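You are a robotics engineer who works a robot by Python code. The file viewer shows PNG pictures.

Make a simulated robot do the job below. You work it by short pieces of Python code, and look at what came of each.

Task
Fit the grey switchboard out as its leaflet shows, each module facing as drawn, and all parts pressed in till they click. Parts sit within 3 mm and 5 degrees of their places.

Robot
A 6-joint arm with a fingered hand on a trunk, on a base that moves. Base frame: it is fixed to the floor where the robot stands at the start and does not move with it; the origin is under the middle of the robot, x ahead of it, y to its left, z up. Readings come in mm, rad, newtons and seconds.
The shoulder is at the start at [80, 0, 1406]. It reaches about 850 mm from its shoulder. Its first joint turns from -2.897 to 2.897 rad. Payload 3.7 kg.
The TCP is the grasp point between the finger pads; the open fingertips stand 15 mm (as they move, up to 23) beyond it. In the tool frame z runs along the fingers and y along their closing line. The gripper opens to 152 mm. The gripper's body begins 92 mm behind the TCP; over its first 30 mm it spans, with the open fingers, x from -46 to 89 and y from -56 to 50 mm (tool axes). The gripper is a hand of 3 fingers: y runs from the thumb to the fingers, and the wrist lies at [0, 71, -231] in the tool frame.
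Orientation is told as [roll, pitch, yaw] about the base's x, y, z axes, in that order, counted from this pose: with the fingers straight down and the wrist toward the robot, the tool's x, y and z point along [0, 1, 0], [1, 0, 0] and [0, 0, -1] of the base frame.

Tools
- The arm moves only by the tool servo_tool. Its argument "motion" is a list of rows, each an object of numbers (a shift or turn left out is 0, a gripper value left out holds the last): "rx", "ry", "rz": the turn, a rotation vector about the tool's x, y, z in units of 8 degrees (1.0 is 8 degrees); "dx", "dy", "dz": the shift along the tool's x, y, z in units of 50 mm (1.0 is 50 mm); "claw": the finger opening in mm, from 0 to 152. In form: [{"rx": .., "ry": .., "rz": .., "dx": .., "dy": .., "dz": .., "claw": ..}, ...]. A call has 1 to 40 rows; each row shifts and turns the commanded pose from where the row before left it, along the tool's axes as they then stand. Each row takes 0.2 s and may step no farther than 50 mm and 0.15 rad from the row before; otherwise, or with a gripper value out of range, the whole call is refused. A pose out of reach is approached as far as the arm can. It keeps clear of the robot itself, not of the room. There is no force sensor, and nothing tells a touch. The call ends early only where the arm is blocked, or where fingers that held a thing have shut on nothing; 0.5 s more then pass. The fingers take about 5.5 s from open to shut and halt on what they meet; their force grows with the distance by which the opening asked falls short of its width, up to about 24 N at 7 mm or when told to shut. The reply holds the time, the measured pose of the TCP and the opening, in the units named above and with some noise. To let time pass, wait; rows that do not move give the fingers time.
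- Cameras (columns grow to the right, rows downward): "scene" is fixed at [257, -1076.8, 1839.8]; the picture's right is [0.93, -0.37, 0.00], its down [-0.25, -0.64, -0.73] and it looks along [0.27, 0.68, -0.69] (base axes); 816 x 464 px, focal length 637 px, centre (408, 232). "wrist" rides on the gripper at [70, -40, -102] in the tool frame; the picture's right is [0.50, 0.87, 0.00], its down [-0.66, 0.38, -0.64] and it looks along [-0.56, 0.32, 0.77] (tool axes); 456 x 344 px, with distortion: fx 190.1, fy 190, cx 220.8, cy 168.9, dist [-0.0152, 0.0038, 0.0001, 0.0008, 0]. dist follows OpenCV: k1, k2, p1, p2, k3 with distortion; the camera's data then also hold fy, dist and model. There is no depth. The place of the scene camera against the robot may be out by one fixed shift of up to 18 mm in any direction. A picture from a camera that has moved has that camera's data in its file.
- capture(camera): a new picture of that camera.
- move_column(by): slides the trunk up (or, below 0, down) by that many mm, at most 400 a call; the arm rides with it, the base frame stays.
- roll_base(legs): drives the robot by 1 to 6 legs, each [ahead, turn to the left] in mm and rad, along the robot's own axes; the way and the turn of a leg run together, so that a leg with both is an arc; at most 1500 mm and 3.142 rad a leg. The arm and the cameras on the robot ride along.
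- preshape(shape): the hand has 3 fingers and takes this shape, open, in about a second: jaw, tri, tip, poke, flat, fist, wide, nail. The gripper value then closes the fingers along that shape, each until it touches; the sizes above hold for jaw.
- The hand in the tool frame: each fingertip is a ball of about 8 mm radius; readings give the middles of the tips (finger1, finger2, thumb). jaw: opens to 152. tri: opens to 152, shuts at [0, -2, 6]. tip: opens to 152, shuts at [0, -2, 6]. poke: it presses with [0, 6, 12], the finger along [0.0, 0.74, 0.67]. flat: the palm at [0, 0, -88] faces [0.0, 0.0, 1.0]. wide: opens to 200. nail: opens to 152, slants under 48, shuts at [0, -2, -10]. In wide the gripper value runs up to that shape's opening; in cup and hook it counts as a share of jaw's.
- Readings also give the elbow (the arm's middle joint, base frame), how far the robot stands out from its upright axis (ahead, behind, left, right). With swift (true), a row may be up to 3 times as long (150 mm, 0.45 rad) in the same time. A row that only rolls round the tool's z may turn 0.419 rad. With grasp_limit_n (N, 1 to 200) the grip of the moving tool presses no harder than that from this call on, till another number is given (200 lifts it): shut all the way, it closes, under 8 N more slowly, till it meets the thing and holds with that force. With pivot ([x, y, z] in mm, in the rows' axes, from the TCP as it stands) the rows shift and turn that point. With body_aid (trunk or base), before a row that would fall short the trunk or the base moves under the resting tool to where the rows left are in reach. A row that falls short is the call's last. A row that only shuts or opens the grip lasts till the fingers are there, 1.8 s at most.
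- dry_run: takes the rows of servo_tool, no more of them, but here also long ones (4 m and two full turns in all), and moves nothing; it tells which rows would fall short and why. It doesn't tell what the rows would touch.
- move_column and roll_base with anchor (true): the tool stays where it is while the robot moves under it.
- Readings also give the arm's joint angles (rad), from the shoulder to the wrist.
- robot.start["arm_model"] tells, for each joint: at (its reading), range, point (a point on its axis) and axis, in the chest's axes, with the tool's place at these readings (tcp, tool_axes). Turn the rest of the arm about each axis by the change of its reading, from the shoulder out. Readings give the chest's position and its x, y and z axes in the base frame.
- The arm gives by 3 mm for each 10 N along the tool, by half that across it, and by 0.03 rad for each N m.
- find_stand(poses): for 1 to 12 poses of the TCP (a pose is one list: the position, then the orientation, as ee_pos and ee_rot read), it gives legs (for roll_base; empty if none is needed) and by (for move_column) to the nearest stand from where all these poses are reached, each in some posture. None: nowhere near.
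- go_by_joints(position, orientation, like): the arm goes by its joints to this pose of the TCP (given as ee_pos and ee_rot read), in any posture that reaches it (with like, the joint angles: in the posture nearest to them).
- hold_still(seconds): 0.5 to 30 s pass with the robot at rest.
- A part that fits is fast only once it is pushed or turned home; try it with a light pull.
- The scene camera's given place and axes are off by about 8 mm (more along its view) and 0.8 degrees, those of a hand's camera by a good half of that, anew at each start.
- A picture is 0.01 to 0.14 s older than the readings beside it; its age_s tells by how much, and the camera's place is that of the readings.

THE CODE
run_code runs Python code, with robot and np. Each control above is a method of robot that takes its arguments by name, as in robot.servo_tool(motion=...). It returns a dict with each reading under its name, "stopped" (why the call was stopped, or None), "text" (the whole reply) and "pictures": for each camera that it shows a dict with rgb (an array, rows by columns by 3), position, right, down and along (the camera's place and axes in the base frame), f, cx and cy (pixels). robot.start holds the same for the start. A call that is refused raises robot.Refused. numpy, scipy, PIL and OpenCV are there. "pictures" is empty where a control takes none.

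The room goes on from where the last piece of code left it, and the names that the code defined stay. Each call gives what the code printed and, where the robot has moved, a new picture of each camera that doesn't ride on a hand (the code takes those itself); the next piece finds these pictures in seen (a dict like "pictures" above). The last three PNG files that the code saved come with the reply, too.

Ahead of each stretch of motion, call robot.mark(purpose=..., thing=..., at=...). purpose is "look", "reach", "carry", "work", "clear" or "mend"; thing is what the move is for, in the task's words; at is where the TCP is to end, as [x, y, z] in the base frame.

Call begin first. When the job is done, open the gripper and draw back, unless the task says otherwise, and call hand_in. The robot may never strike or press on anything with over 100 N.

Request:
begin()

```text
The code runs in /workdir/runs/start0.
time_s: 0.0
ee_pos: [313.5, -423.6, 923.6]
ee_rot: [0.001, 0.0, 0.0]
width: 151.8
shape: jaw
fingertips: [[73.6, 41.8, 6.0], [-72.5, 42.2, 6.7], [0.8, -84.3, 6.6]]
joint angles: [0.948, 0.75, 0.0, 0.852, -0.606, -1.981, -1.086]
elbow: [234.9, -213.7, 1179.5]
trunk travel left (down, up): [-766.0, 74.0]
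robot x, y, heading: [-0.9, 0.0, -0.003]
stands out: [445.0, 268.0, 304.0, 508.0]
chest position: [-0.1, -0.6, 1405.8]
chest axes: [[1.0, 0.0, 0.0], [0.0, 1.0, 0.0001], [0.0, -0.0001, 1.0]]
at 0 s; pictures: scene
```

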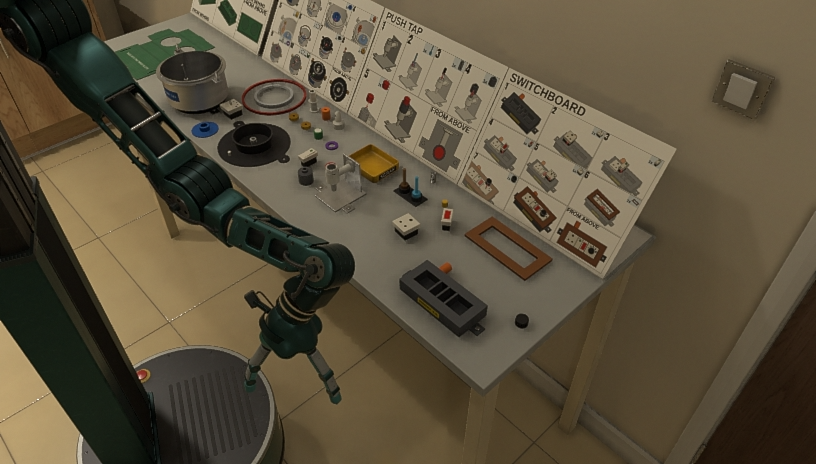

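```python
from PIL import Image
import cv2, json
s=robot.start
for k,v in s.items():
    if k not in('pictures',): print(k, v)
p=s['pictures']['scene']
print({k:v for k,v in p.items() if k!='rgb'})
im=Image.fromarray(p['rgb'])
im.crop((440,50,700,290)).resize((1300,1200),Image.LANCZOS).save('a.png')
im.crop((270,120,570,350)).resize((1500,1150),Image.LANCZOS).save('b.png')
r=robot.capture(camera='wrist')
w=r['pictures']['wrist']
print({k:v for k,v in w.items() if k!='rgb'})
Image.fromarray(w['rgb']).resize((912,688),Image.LANCZOS).save('c.png')
```

```text
stopped None
text time_s: 0.0
ee_pos: [313.5, -423.6, 923.6]
ee_rot: [0.001, 0.0, 0.0]
width: 151.8
shape: jaw
fingertips: [[73.6, 41.8, 6.0], [-72.5, 42.2, 6.7], [0.8, -84.3, 6.6]]
joint angles: [0.948, 0.75, 0.0, 0.852, -0.606, -1.981, -1.086]
elbow: [234.9, -213.7, 1179.5]
trunk travel left (down, up): [-766.0, 74.0]
robot x, y, heading: [-0.9, 0.0, -0.003]
stands out: [445.0, 268.0, 304.0, 508.0]
chest position: [-0.1, -0.6, 1405.8]
chest axes: [[1.0, 0.0, 0.0], [0.0, 1.0, 0.0001], [0.0, -0.0001, 1.0]]
time_s 0.0
ee_pos [313.5, -423.6, 923.6]
ee_rot [0.001, 0.0, 0.0]
width 151.8
shape jaw
fingertips [[73.6, 41.8, 6.0], [-72.5, 42.2, 6.7], [0.8, -84.3, 6.6]]
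joint angles [0.948, 0.75, 0.0, 0.852, -0.606, -1.981, -1.086]
elbow [234.9, -213.7, 1179.5]
trunk travel left (down, up) [-766.0, 74.0]
robot x, y, heading [-0.9, 0.0, -0.003]
stands out [445.0, 268.0, 304.0, 508.0]
chest position [-0.1, -0.6, 1405.8]
chest axes [[1.0, 0.0, 0.0], [0.0, 1.0, 0.0001], [0.0, -0.0001, 1.0]]
arm_model {'at': [0.94702, 0.75014, 0.0, 0.8519, -0.60528, -1.98147, -1.08612], 'range': [[-2.86234, 2.86234], [-1.15192, 2.16421], [0.0, 0.0], [0.03491, 2.56563], [-2.86234, 2.86234], [-2.00713, 0.95993], [-3.00197, 3.00197]], 'point': [[80.0, 0.2, 98.3], [80.0, 0.2, 0.1], [120.8, -56.5, -74.8], [230.9, -209.5, -225.7], [280.4, -278.3, -258.1], [384.3, -422.7, -252.6], [339.3, -422.7, -306.2]], 'axis': [[0.0, -0.0001, -1.0], [-0.8117, -0.5841, 0.0001], [0.0, 0.0, 0.0], [-0.8117, -0.5841, 0.0001], [0.5838, -0.8113, 0.0314], [-0.6779, -0.4658, 0.5687], [-0.6427, 0.0, -0.7661]], 'slides': [False, False, False, False, False, False, False], 'tcp': [313.6, -422.7, -483.1], 'tool_axes': [[0.0001, 1.0, -0.0001], [1.0, -0.0001, 0.0], [0.0, -0.0001, -1.0]]}
{'position': array([  257. , -1076.8,  1839.8]), 'right': array([ 0.93  , -0.3675,  0.    ]), 'down': array([-0.2524, -0.6388, -0.7268]), 'along': array([ 0.2671,  0.6759, -0.6869]), 'f': 637.4, 'cx': 408.0, 'cy': 232.0, 'age_s': 0.046}
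{'position': array([ 274.9, -354.1, 1025.6]), 'right': array([0.866 , 0.5001, 0.0021]), 'down': array([ 0.3815, -0.6631,  0.6439]), 'along': array([ 0.3235, -0.5568, -0.765 ]), 'f': 190.1, 'cx': 220.8, 'cy': 168.9, 'fy': 190.0, 'dist': array([-0.0152,  0.0038,  0.0001,  0.0008,  0.    ]), 'model': 'radial', 'age_s': 0.033}
at 0 s; pictures: a.png, b.png, c.png
```

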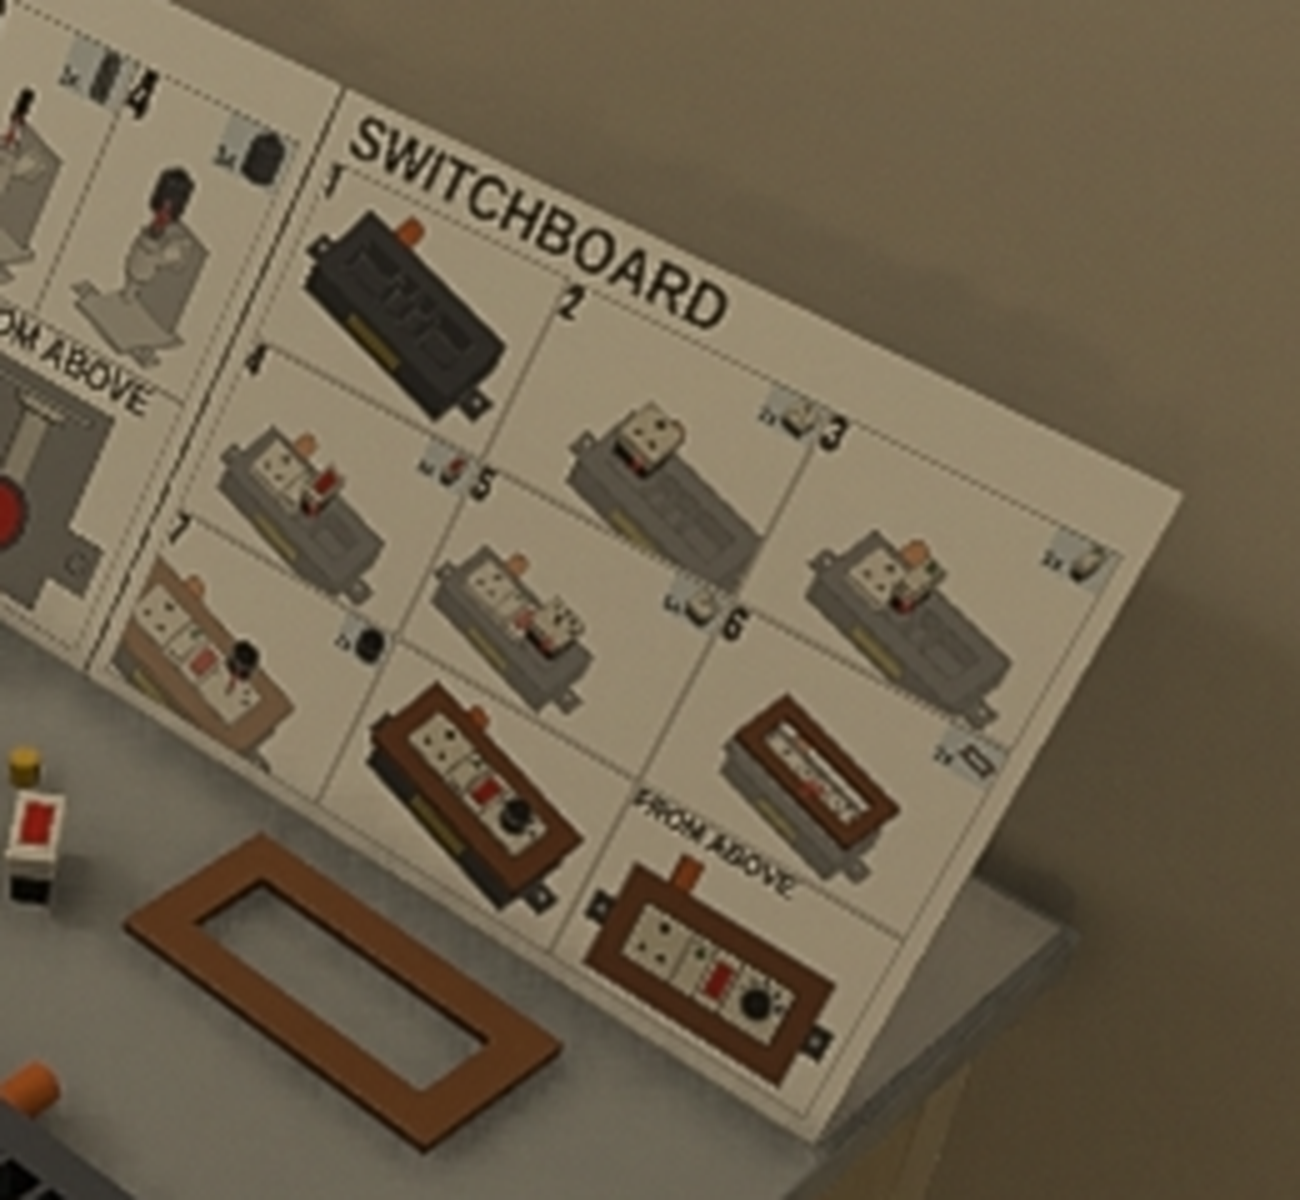

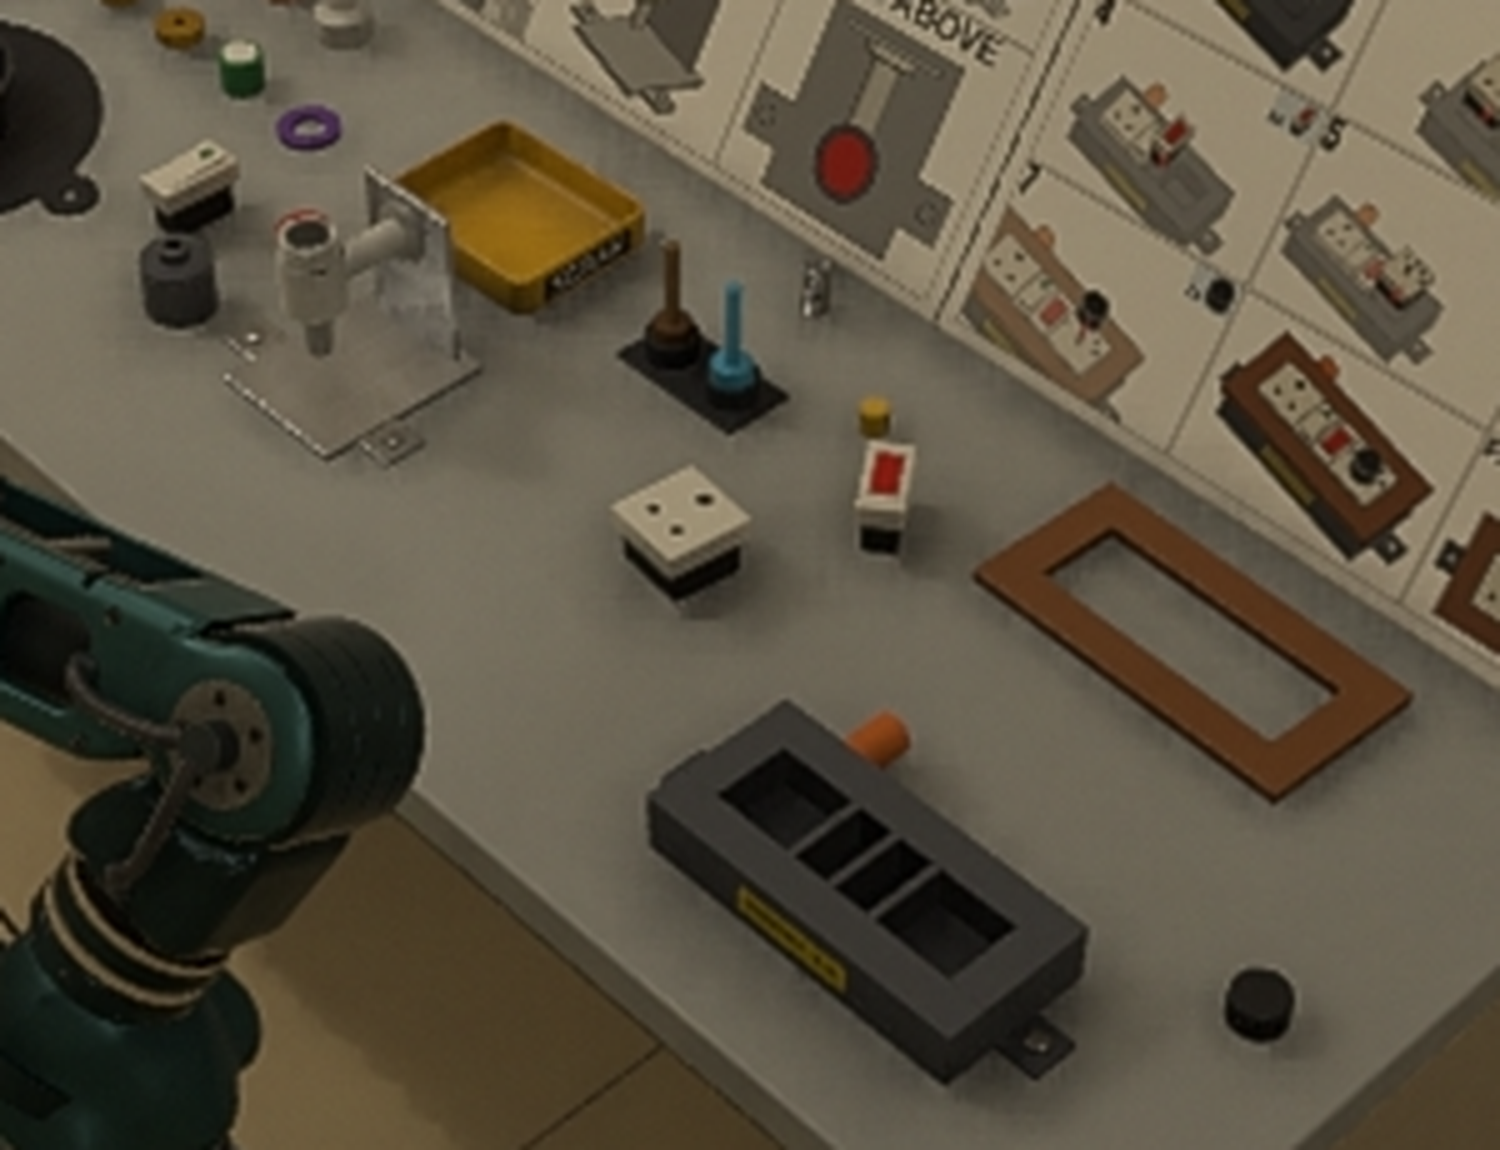

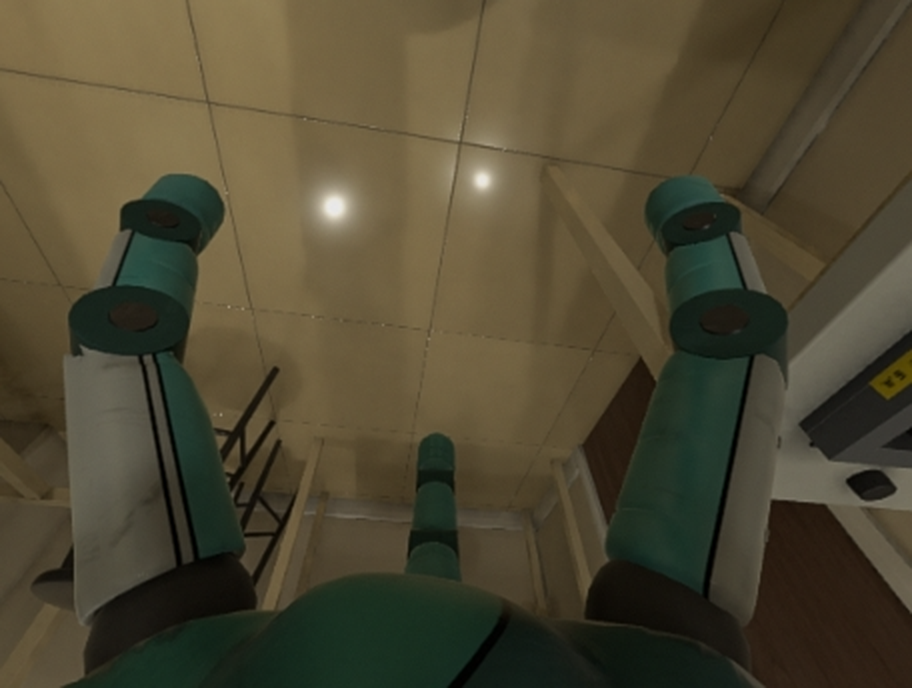

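```python
def avg(cam,n=12):
    a=[]
    for i in range(n):
        r=robot.capture(camera=cam); p=r['pictures'][cam]; a.append(p['rgb'].astype(np.float32))
    p=dict(p); p['rgb']=np.mean(a,0); p['std']=np.std(a,0).mean(); p['read']=r
    return p
S=avg('scene',16)
print(S['std'], S['read'].get('time_s'), S['read']['text'])
def crop(p,box,sc,name,g=0.8):
    a=p['rgb'].astype(np.float32)[box[1]:box[3],box[0]:box[2]]
    a=cv2.resize(a,None,fx=sc,fy=sc,interpolation=cv2.INTER_CUBIC)
    a=np.clip(a,0,255); a=255*(a/max(a.max(),1))**g
    Image.fromarray(a.astype(np.uint8)).save(name)
crop(S,(500,170,630,280),10,'a.png')
crop(S,(490,80,660,210),8,'b.png')
crop(S,(170,70,370,210),7,'c.png')
```

```text
0.74583524 None taken
at 0 s; pictures: a.png, b.png, c.png
```

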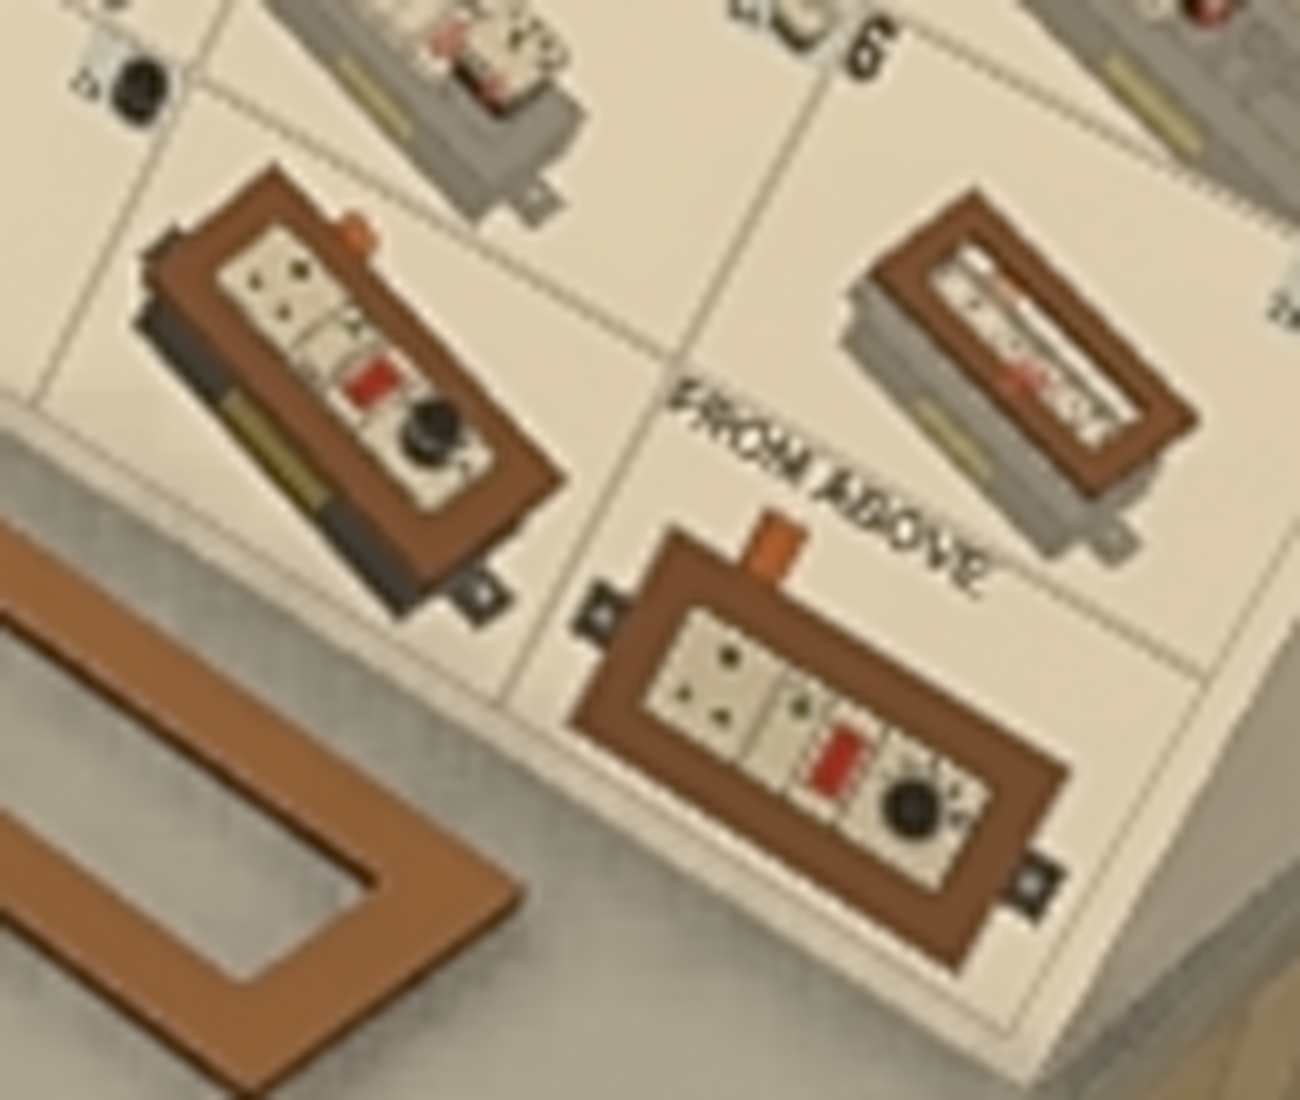

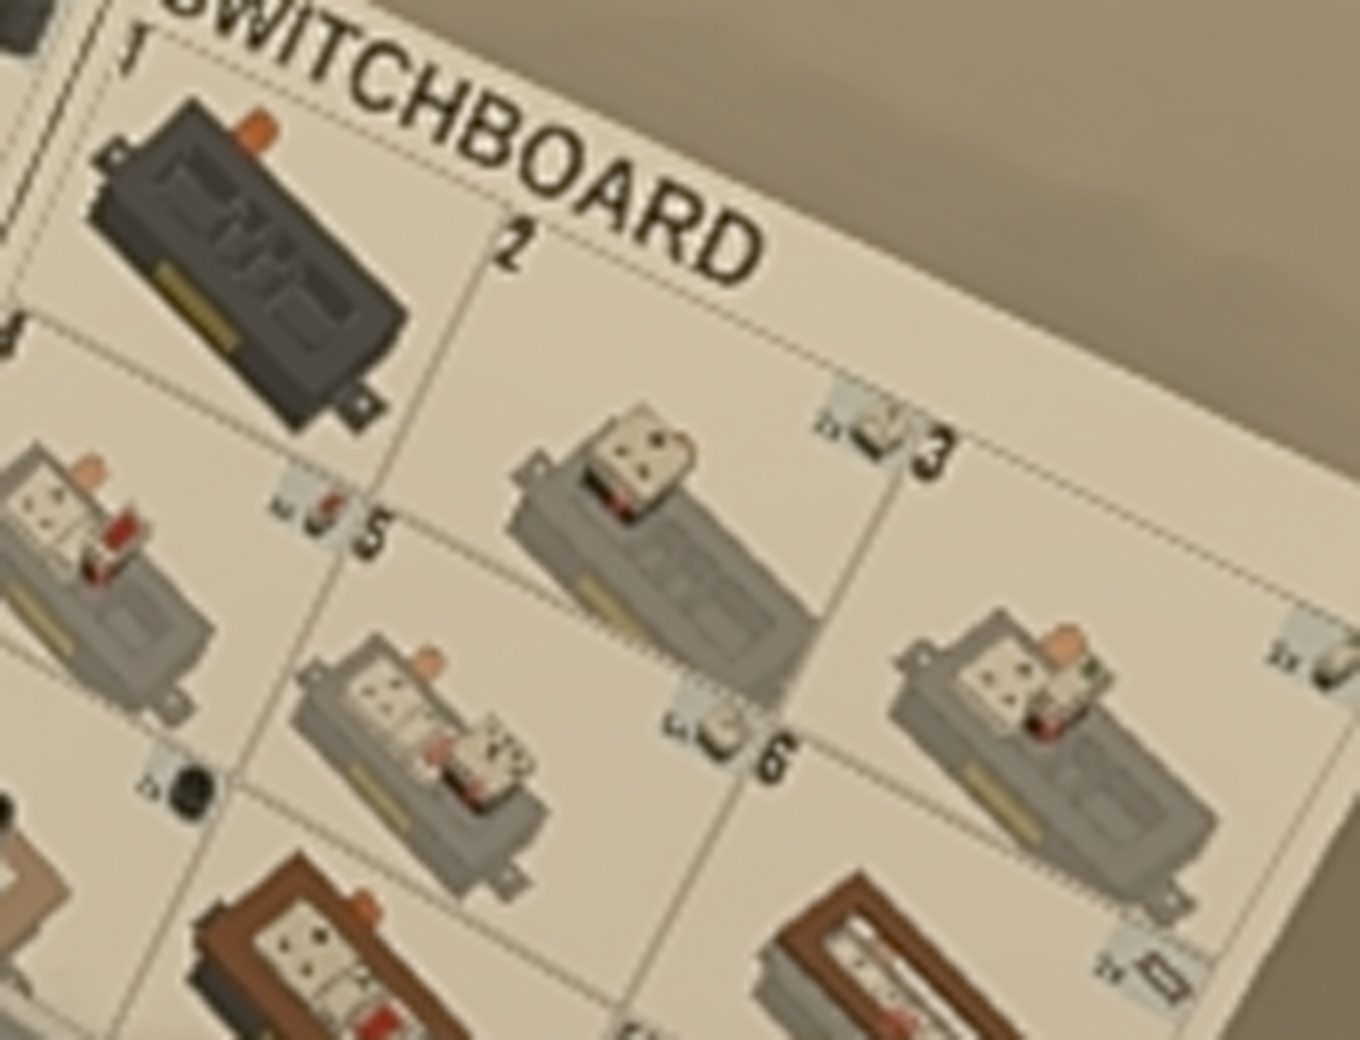

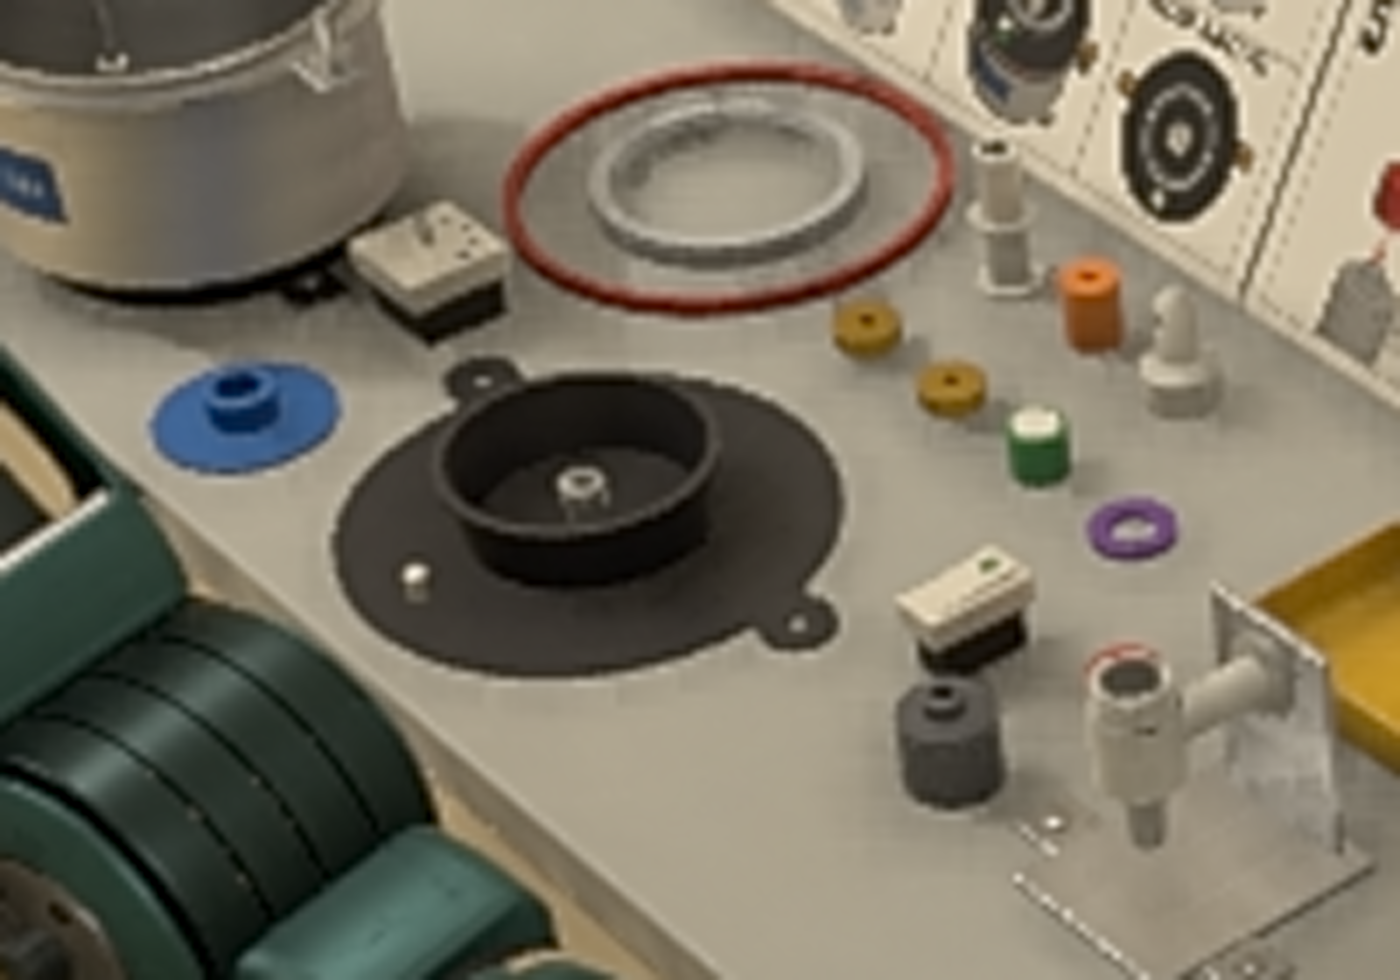

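```python
W0=avg('wrist',12)
def camR(p): return np.array([p['right'],p['down'],p['along']],float)
def ray(p,u,v):
    if 'dist' in p:
        K=np.array([[p['f'],0,p['cx']],[0,p['fy'],p['cy']],[0,0,1]])
        x,y=cv2.undistortPoints(np.array([[[u,v]]],float),K,np.array(p['dist'],float))[0,0]
    else: x=(u-p['cx'])/p['f']; y=(v-p['cy'])/p['f']
    d=camR(p).T@np.array([x,y,1.]); return np.array(p['position'],float),d/np.linalg.norm(d)
def onz(p,u,v,z):
    o,d=ray(p,u,v); return o+d*(z-o[2])/d[2]
def proj(p,X):
    X=np.atleast_2d(np.array(X,float)); c=(X-p['position'])@camR(p).T
    x=c[:,0]/c[:,2]; y=c[:,1]/c[:,2]
    if 'dist' in p:
        k1,k2,p1,p2,k3=p['dist']; r2=x*x+y*y; s=1+k1*r2+k2*r2*r2+k3*r2**3
        x,y=x*s+2*p1*x*y+p2*(r2+2*x*x), y*s+p1*(r2+2*y*y)+2*p2*x*y
        return np.stack([p['f']*x+p['cx'],p['fy']*y+p['cy']],1)
    return np.stack([p['f']*x+p['cx'],p['f']*y+p['cy']],1)
def tri(obs):
    A=np.zeros((3,3));b=np.zeros(3);rs=[]
    for p,u,v in obs:
        o,d=ray(p,u,v); M=np.eye(3)-np.outer(d,d); A+=M; b+=M@o; rs.append((o,M))
    X=np.linalg.solve(A,b); return X,[np.linalg.norm(M@(X-o)) for o,M in rs]
def gcrop(p,box,sc,name,g=0.7,step=10,pts=None,lines=None):
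    a=p['rgb'].astype(np.float32)[box[1]:box[3],box[0]:box[2]]
    a=cv2.resize(a,None,fx=sc,fy=sc,interpolation=cv2.INTER_CUBIC)
    a=np.clip(a,0,255); a=(255*(a/max(a.max(),1))**g).astype(np.uint8).copy()
    f=lambda u,v:(int(round((u-box[0]+.5)*sc-.5)),int(round((v-box[1]+.5)*sc-.5)))
    if step:
        for u in range((box[0]//step+1)*step,box[2],step):
            x=f(u,0)[0]; cv2.line(a,(x,0),(x,12),(0,255,255),1); cv2.putText(a,str(u),(x-14,26),0,0.45,(0,255,255),1)
            for v in range((box[1]//step+1)*step,box[3],step): cv2.circle(a,f(u,v),1,(0,255,255),-1)
        for v in range((box[1]//step+1)*step,box[3],step):
            y=f(0,v)[1]; cv2.line(a,(0,y),(12,y),(0,255,255),1); cv2.putText(a,str(v),(14,y+5),0,0.45,(0,255,255),1)
    if pts is not None:
        for u,v in pts: cv2.drawMarker(a,f(u,v),(255,0,255),cv2.MARKER_CROSS,12,1)
    if lines is not None:
        for L in lines:
            L=np.array([f(u,v) for u,v in L],np.int32); cv2.polylines(a,[L],False,(255,0,255),1,cv2.LINE_AA)
    Image.fromarray(a).save(name)
gcrop(W0,(376,150,456,270),10,'a.png')
gcrop(S,(390,250,540,350),9,'b.png')
gcrop(S,(380,190,560,290),8,'c.png')
```

```text
at 0 s; pictures: a.png, b.png, c.png
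```

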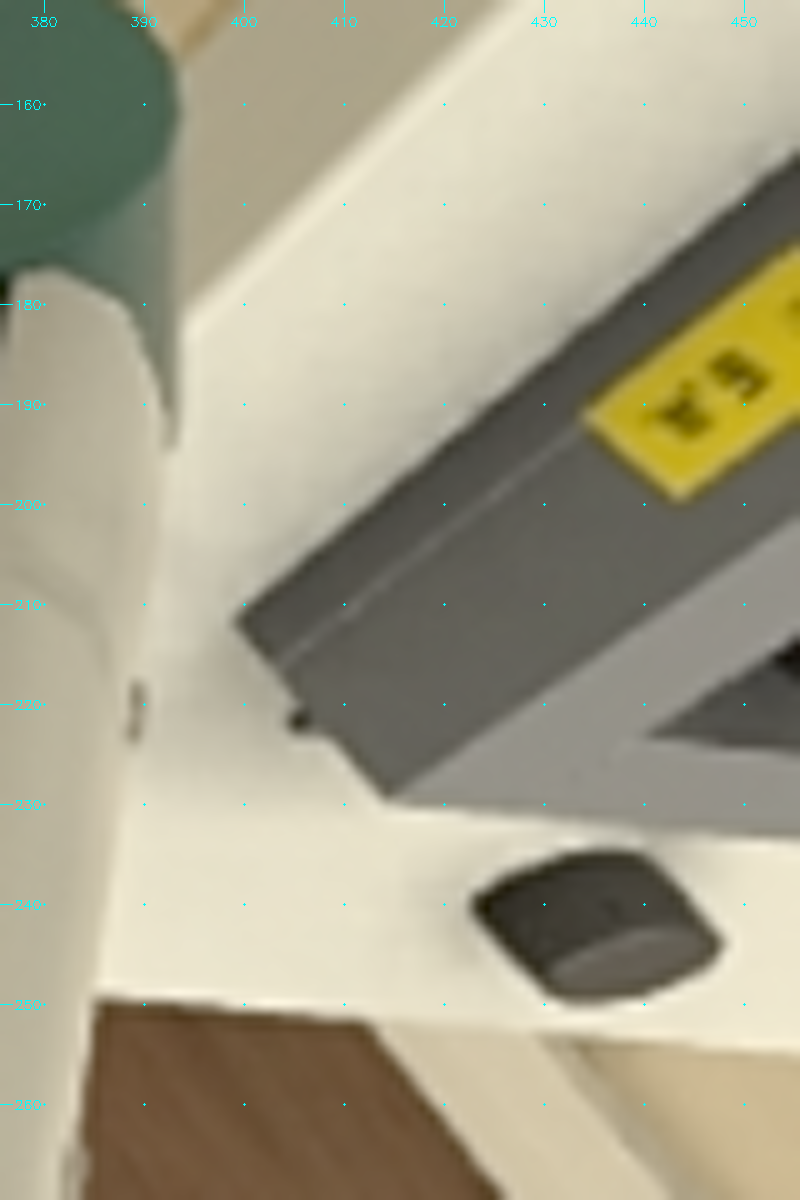

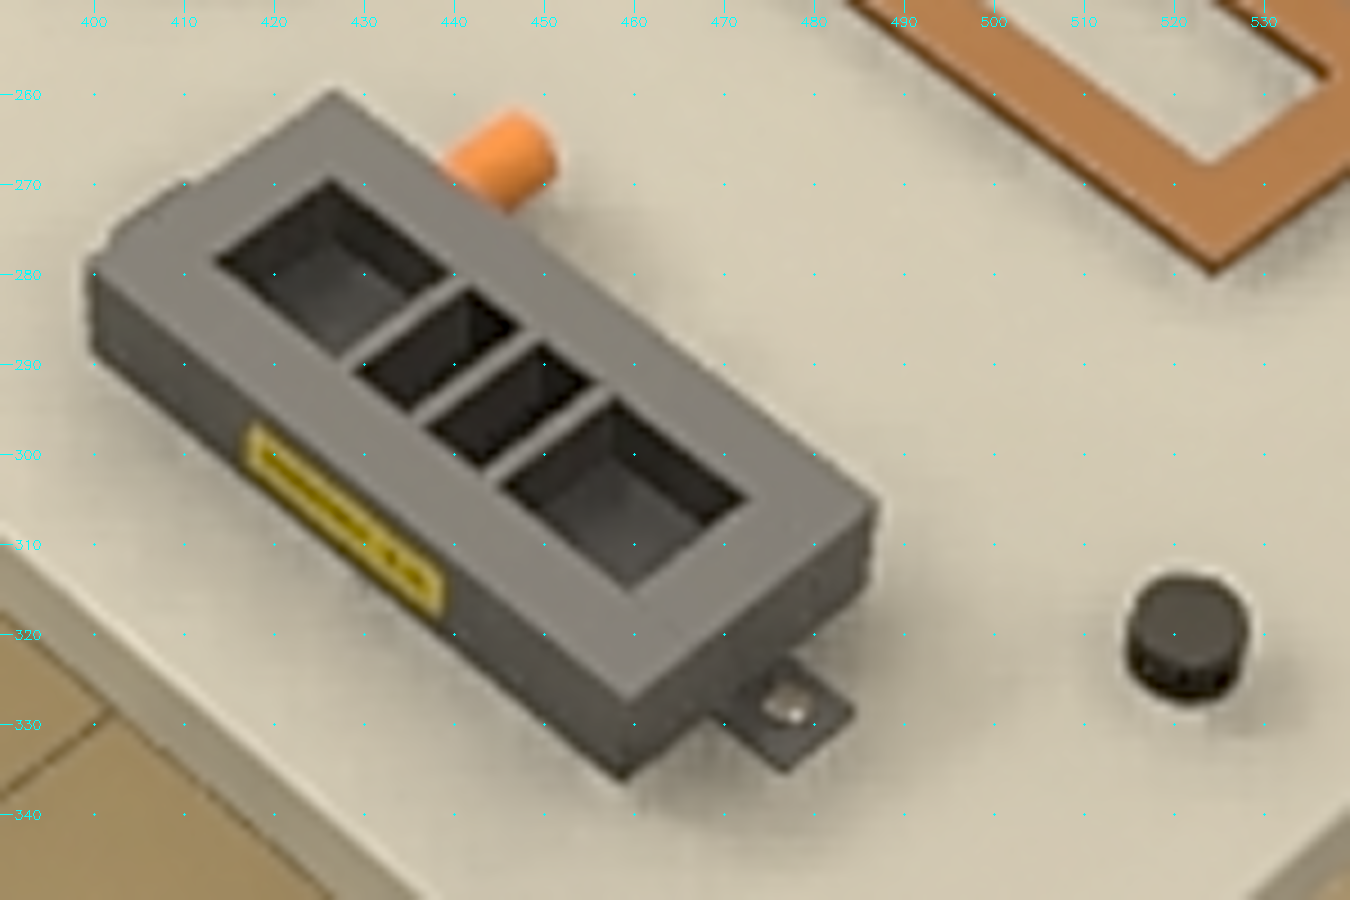

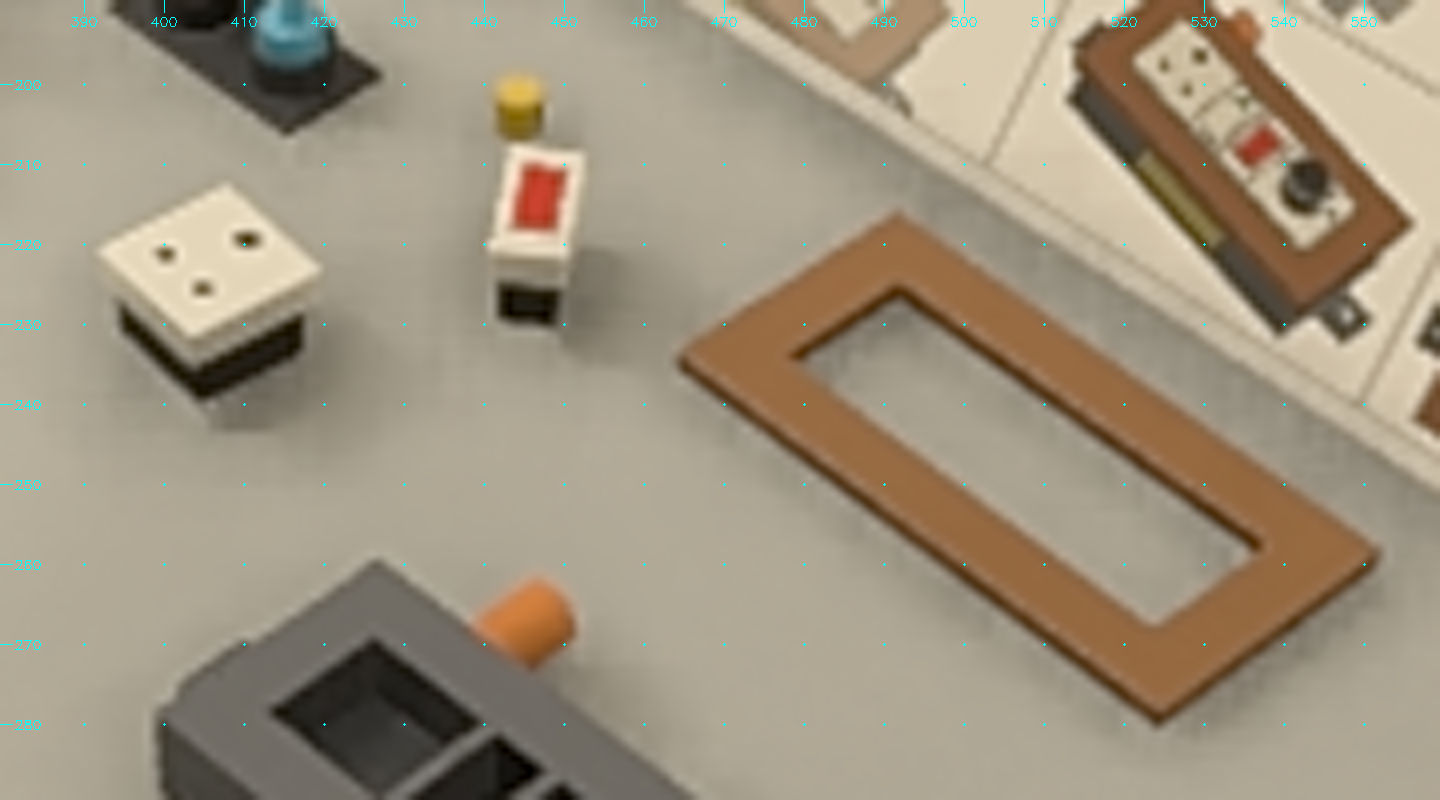

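```python
np.set_printoptions(precision=2,suppress=True)
for n,a,b in [('top corner',(459.3,327.2),(414.5,229.5)),('bot corner',(458.7,336.4),(399,211.7)),('knob',(521.5,318.8),(439,246)),('pocket',(459.4,315.2),(440,223.3)),('label',(438.7,318.5),(434,191))]:
    print(n,tri([(S,*a),(W0,*b)]))
def ortho(p,z,xr,yr,sc,name=None,g=0.7,step=50,lines=None,pts=None):
    # top-down: picture up=+x, left=+y
    xs=np.arange(xr[1],xr[0],-1/sc); ys=np.arange(yr[1],yr[0],-1/sc)
    Y,X=np.meshgrid(ys,xs); P=np.stack([X.ravel(),Y.ravel(),np.full(X.size,z)],1)
    uv=proj(p,P).astype(np.float32); beh=((P-p['position'])@p['along'])<=0.35*np.linalg.norm(P-p['position'],axis=1); uv[beh]=-10
    uv=uv.reshape(X.shape+(2,))
    a=cv2.remap(p['rgb'].astype(np.float32),uv[...,0],uv[...,1],cv2.INTER_CUBIC)
    a=np.clip(a,0,255); a=(255*(a/max(a.max(),1))**g).astype(np.uint8).copy()
    f=lambda x,y:(int(round((yr[1]-y)*sc)),int(round((xr[1]-x)*sc)))
    if step:
        for x in range(int(xr[0]//step+1)*step,int(xr[1]),step):
            cv2.putText(a,str(x),(2,f(x,0)[1]+5),0,0.45,(0,255,255),1)
            for y in range(int(yr[0]//step+1)*step,int(yr[1]),step): cv2.circle(a,f(x,y),1,(0,255,255),-1)
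        for y in range(int(yr[0]//step+1)*step,int(yr[1]),step): cv2.putText(a,str(y),(f(0,y)[0]-18,14),0,0.45,(0,255,255),1)
    if lines is not None:
        for L in lines: cv2.polylines(a,[np.array([f(q[0],q[1]) for q in L],np.int32)],False,(255,0,255),1,cv2.LINE_AA)
    if pts is not None:
        for q in pts: cv2.drawMarker(a,f(q[0],q[1]),(255,0,255),cv2.MARKER_CROSS,12,1)
    if name: Image.fromarray(a).save(name)
    return a
```

```text
top corner (array([ 620.74, -418.12,  884.24]), [np.float64(2.8106371845189706), np.float64(2.8106371845189764)])
bot corner (array([ 621.23, -417.74,  854.57]), [np.float64(3.3130528365230307), np.float64(3.3130528365229255)])
knob (array([ 748.16, -431.84,  868.34]), [np.float64(1.9020379368830527), np.float64(1.9020379368830125)])
pocket (array([ 632.74, -392.95,  885.16]), [np.float64(3.032524174422596), np.float64(3.03252417442259)])
label (array([ 601.03, -368.52,  861.89]), [np.float64(2.778970134212548), np.float64(2.7789701342126243)])
at 0 s; pictures: none, as the robot has not moved
```

```python
ortho(S,854,(420,1050),(-560,800),1.2,'a.png')
ortho(S,884,(480,880),(-500,-20),3,'b.png',step=20)
ortho(S,884,(440,800),(0,600),2.6,'c.png',step=20)
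for n,uv,z in [('socket',(405.7,222),884),('lamp',(446.8,214),884),('switch',(307.5,154),884),('reg',(230.5,104.5),884),('knob',(521.5,318.8),870)]:
    print(n,onz(S,*uv,z))
for uv in [(426.7,259.3),(399,278.5),(459.3,327.2),(487.2,305.3)]: print(onz(S,*uv,884))
print('frame')
for uv in [(491.8,216),(464.3,234.3),(524.3,279),(552,258),(491.8,225),(477.8,234),(523.8,268),(537.8,257.8)]: print(onz(S,*uv,859))
```

```text
socket [ 635.79 -104.37  884.  ]
lamp [ 731.53 -113.55  884.  ]
switch [498.93 221.15 884.  ]
reg [360.44 522.36 884.  ]
knob [ 748.56 -430.82  870.  ]
[ 634.48 -227.85  884.  ]
[ 561.28 -257.2   884.  ]
[ 622.58 -414.83  884.  ]
[ 695.69 -386.11  884.  ]
frame
[ 837.43 -132.72  859.  ]
[ 752.48 -164.83  859.  ]
[ 810.89 -332.76  859.  ]
[ 896.1  -300.95  859.  ]
[ 823.51 -160.02  859.  ]
[ 780.93 -175.03  859.  ]
[ 825.31 -304.7   859.  ]
[ 868.04 -289.22  859.  ]
at 0 s; pictures: a.png, b.png, c.png
```

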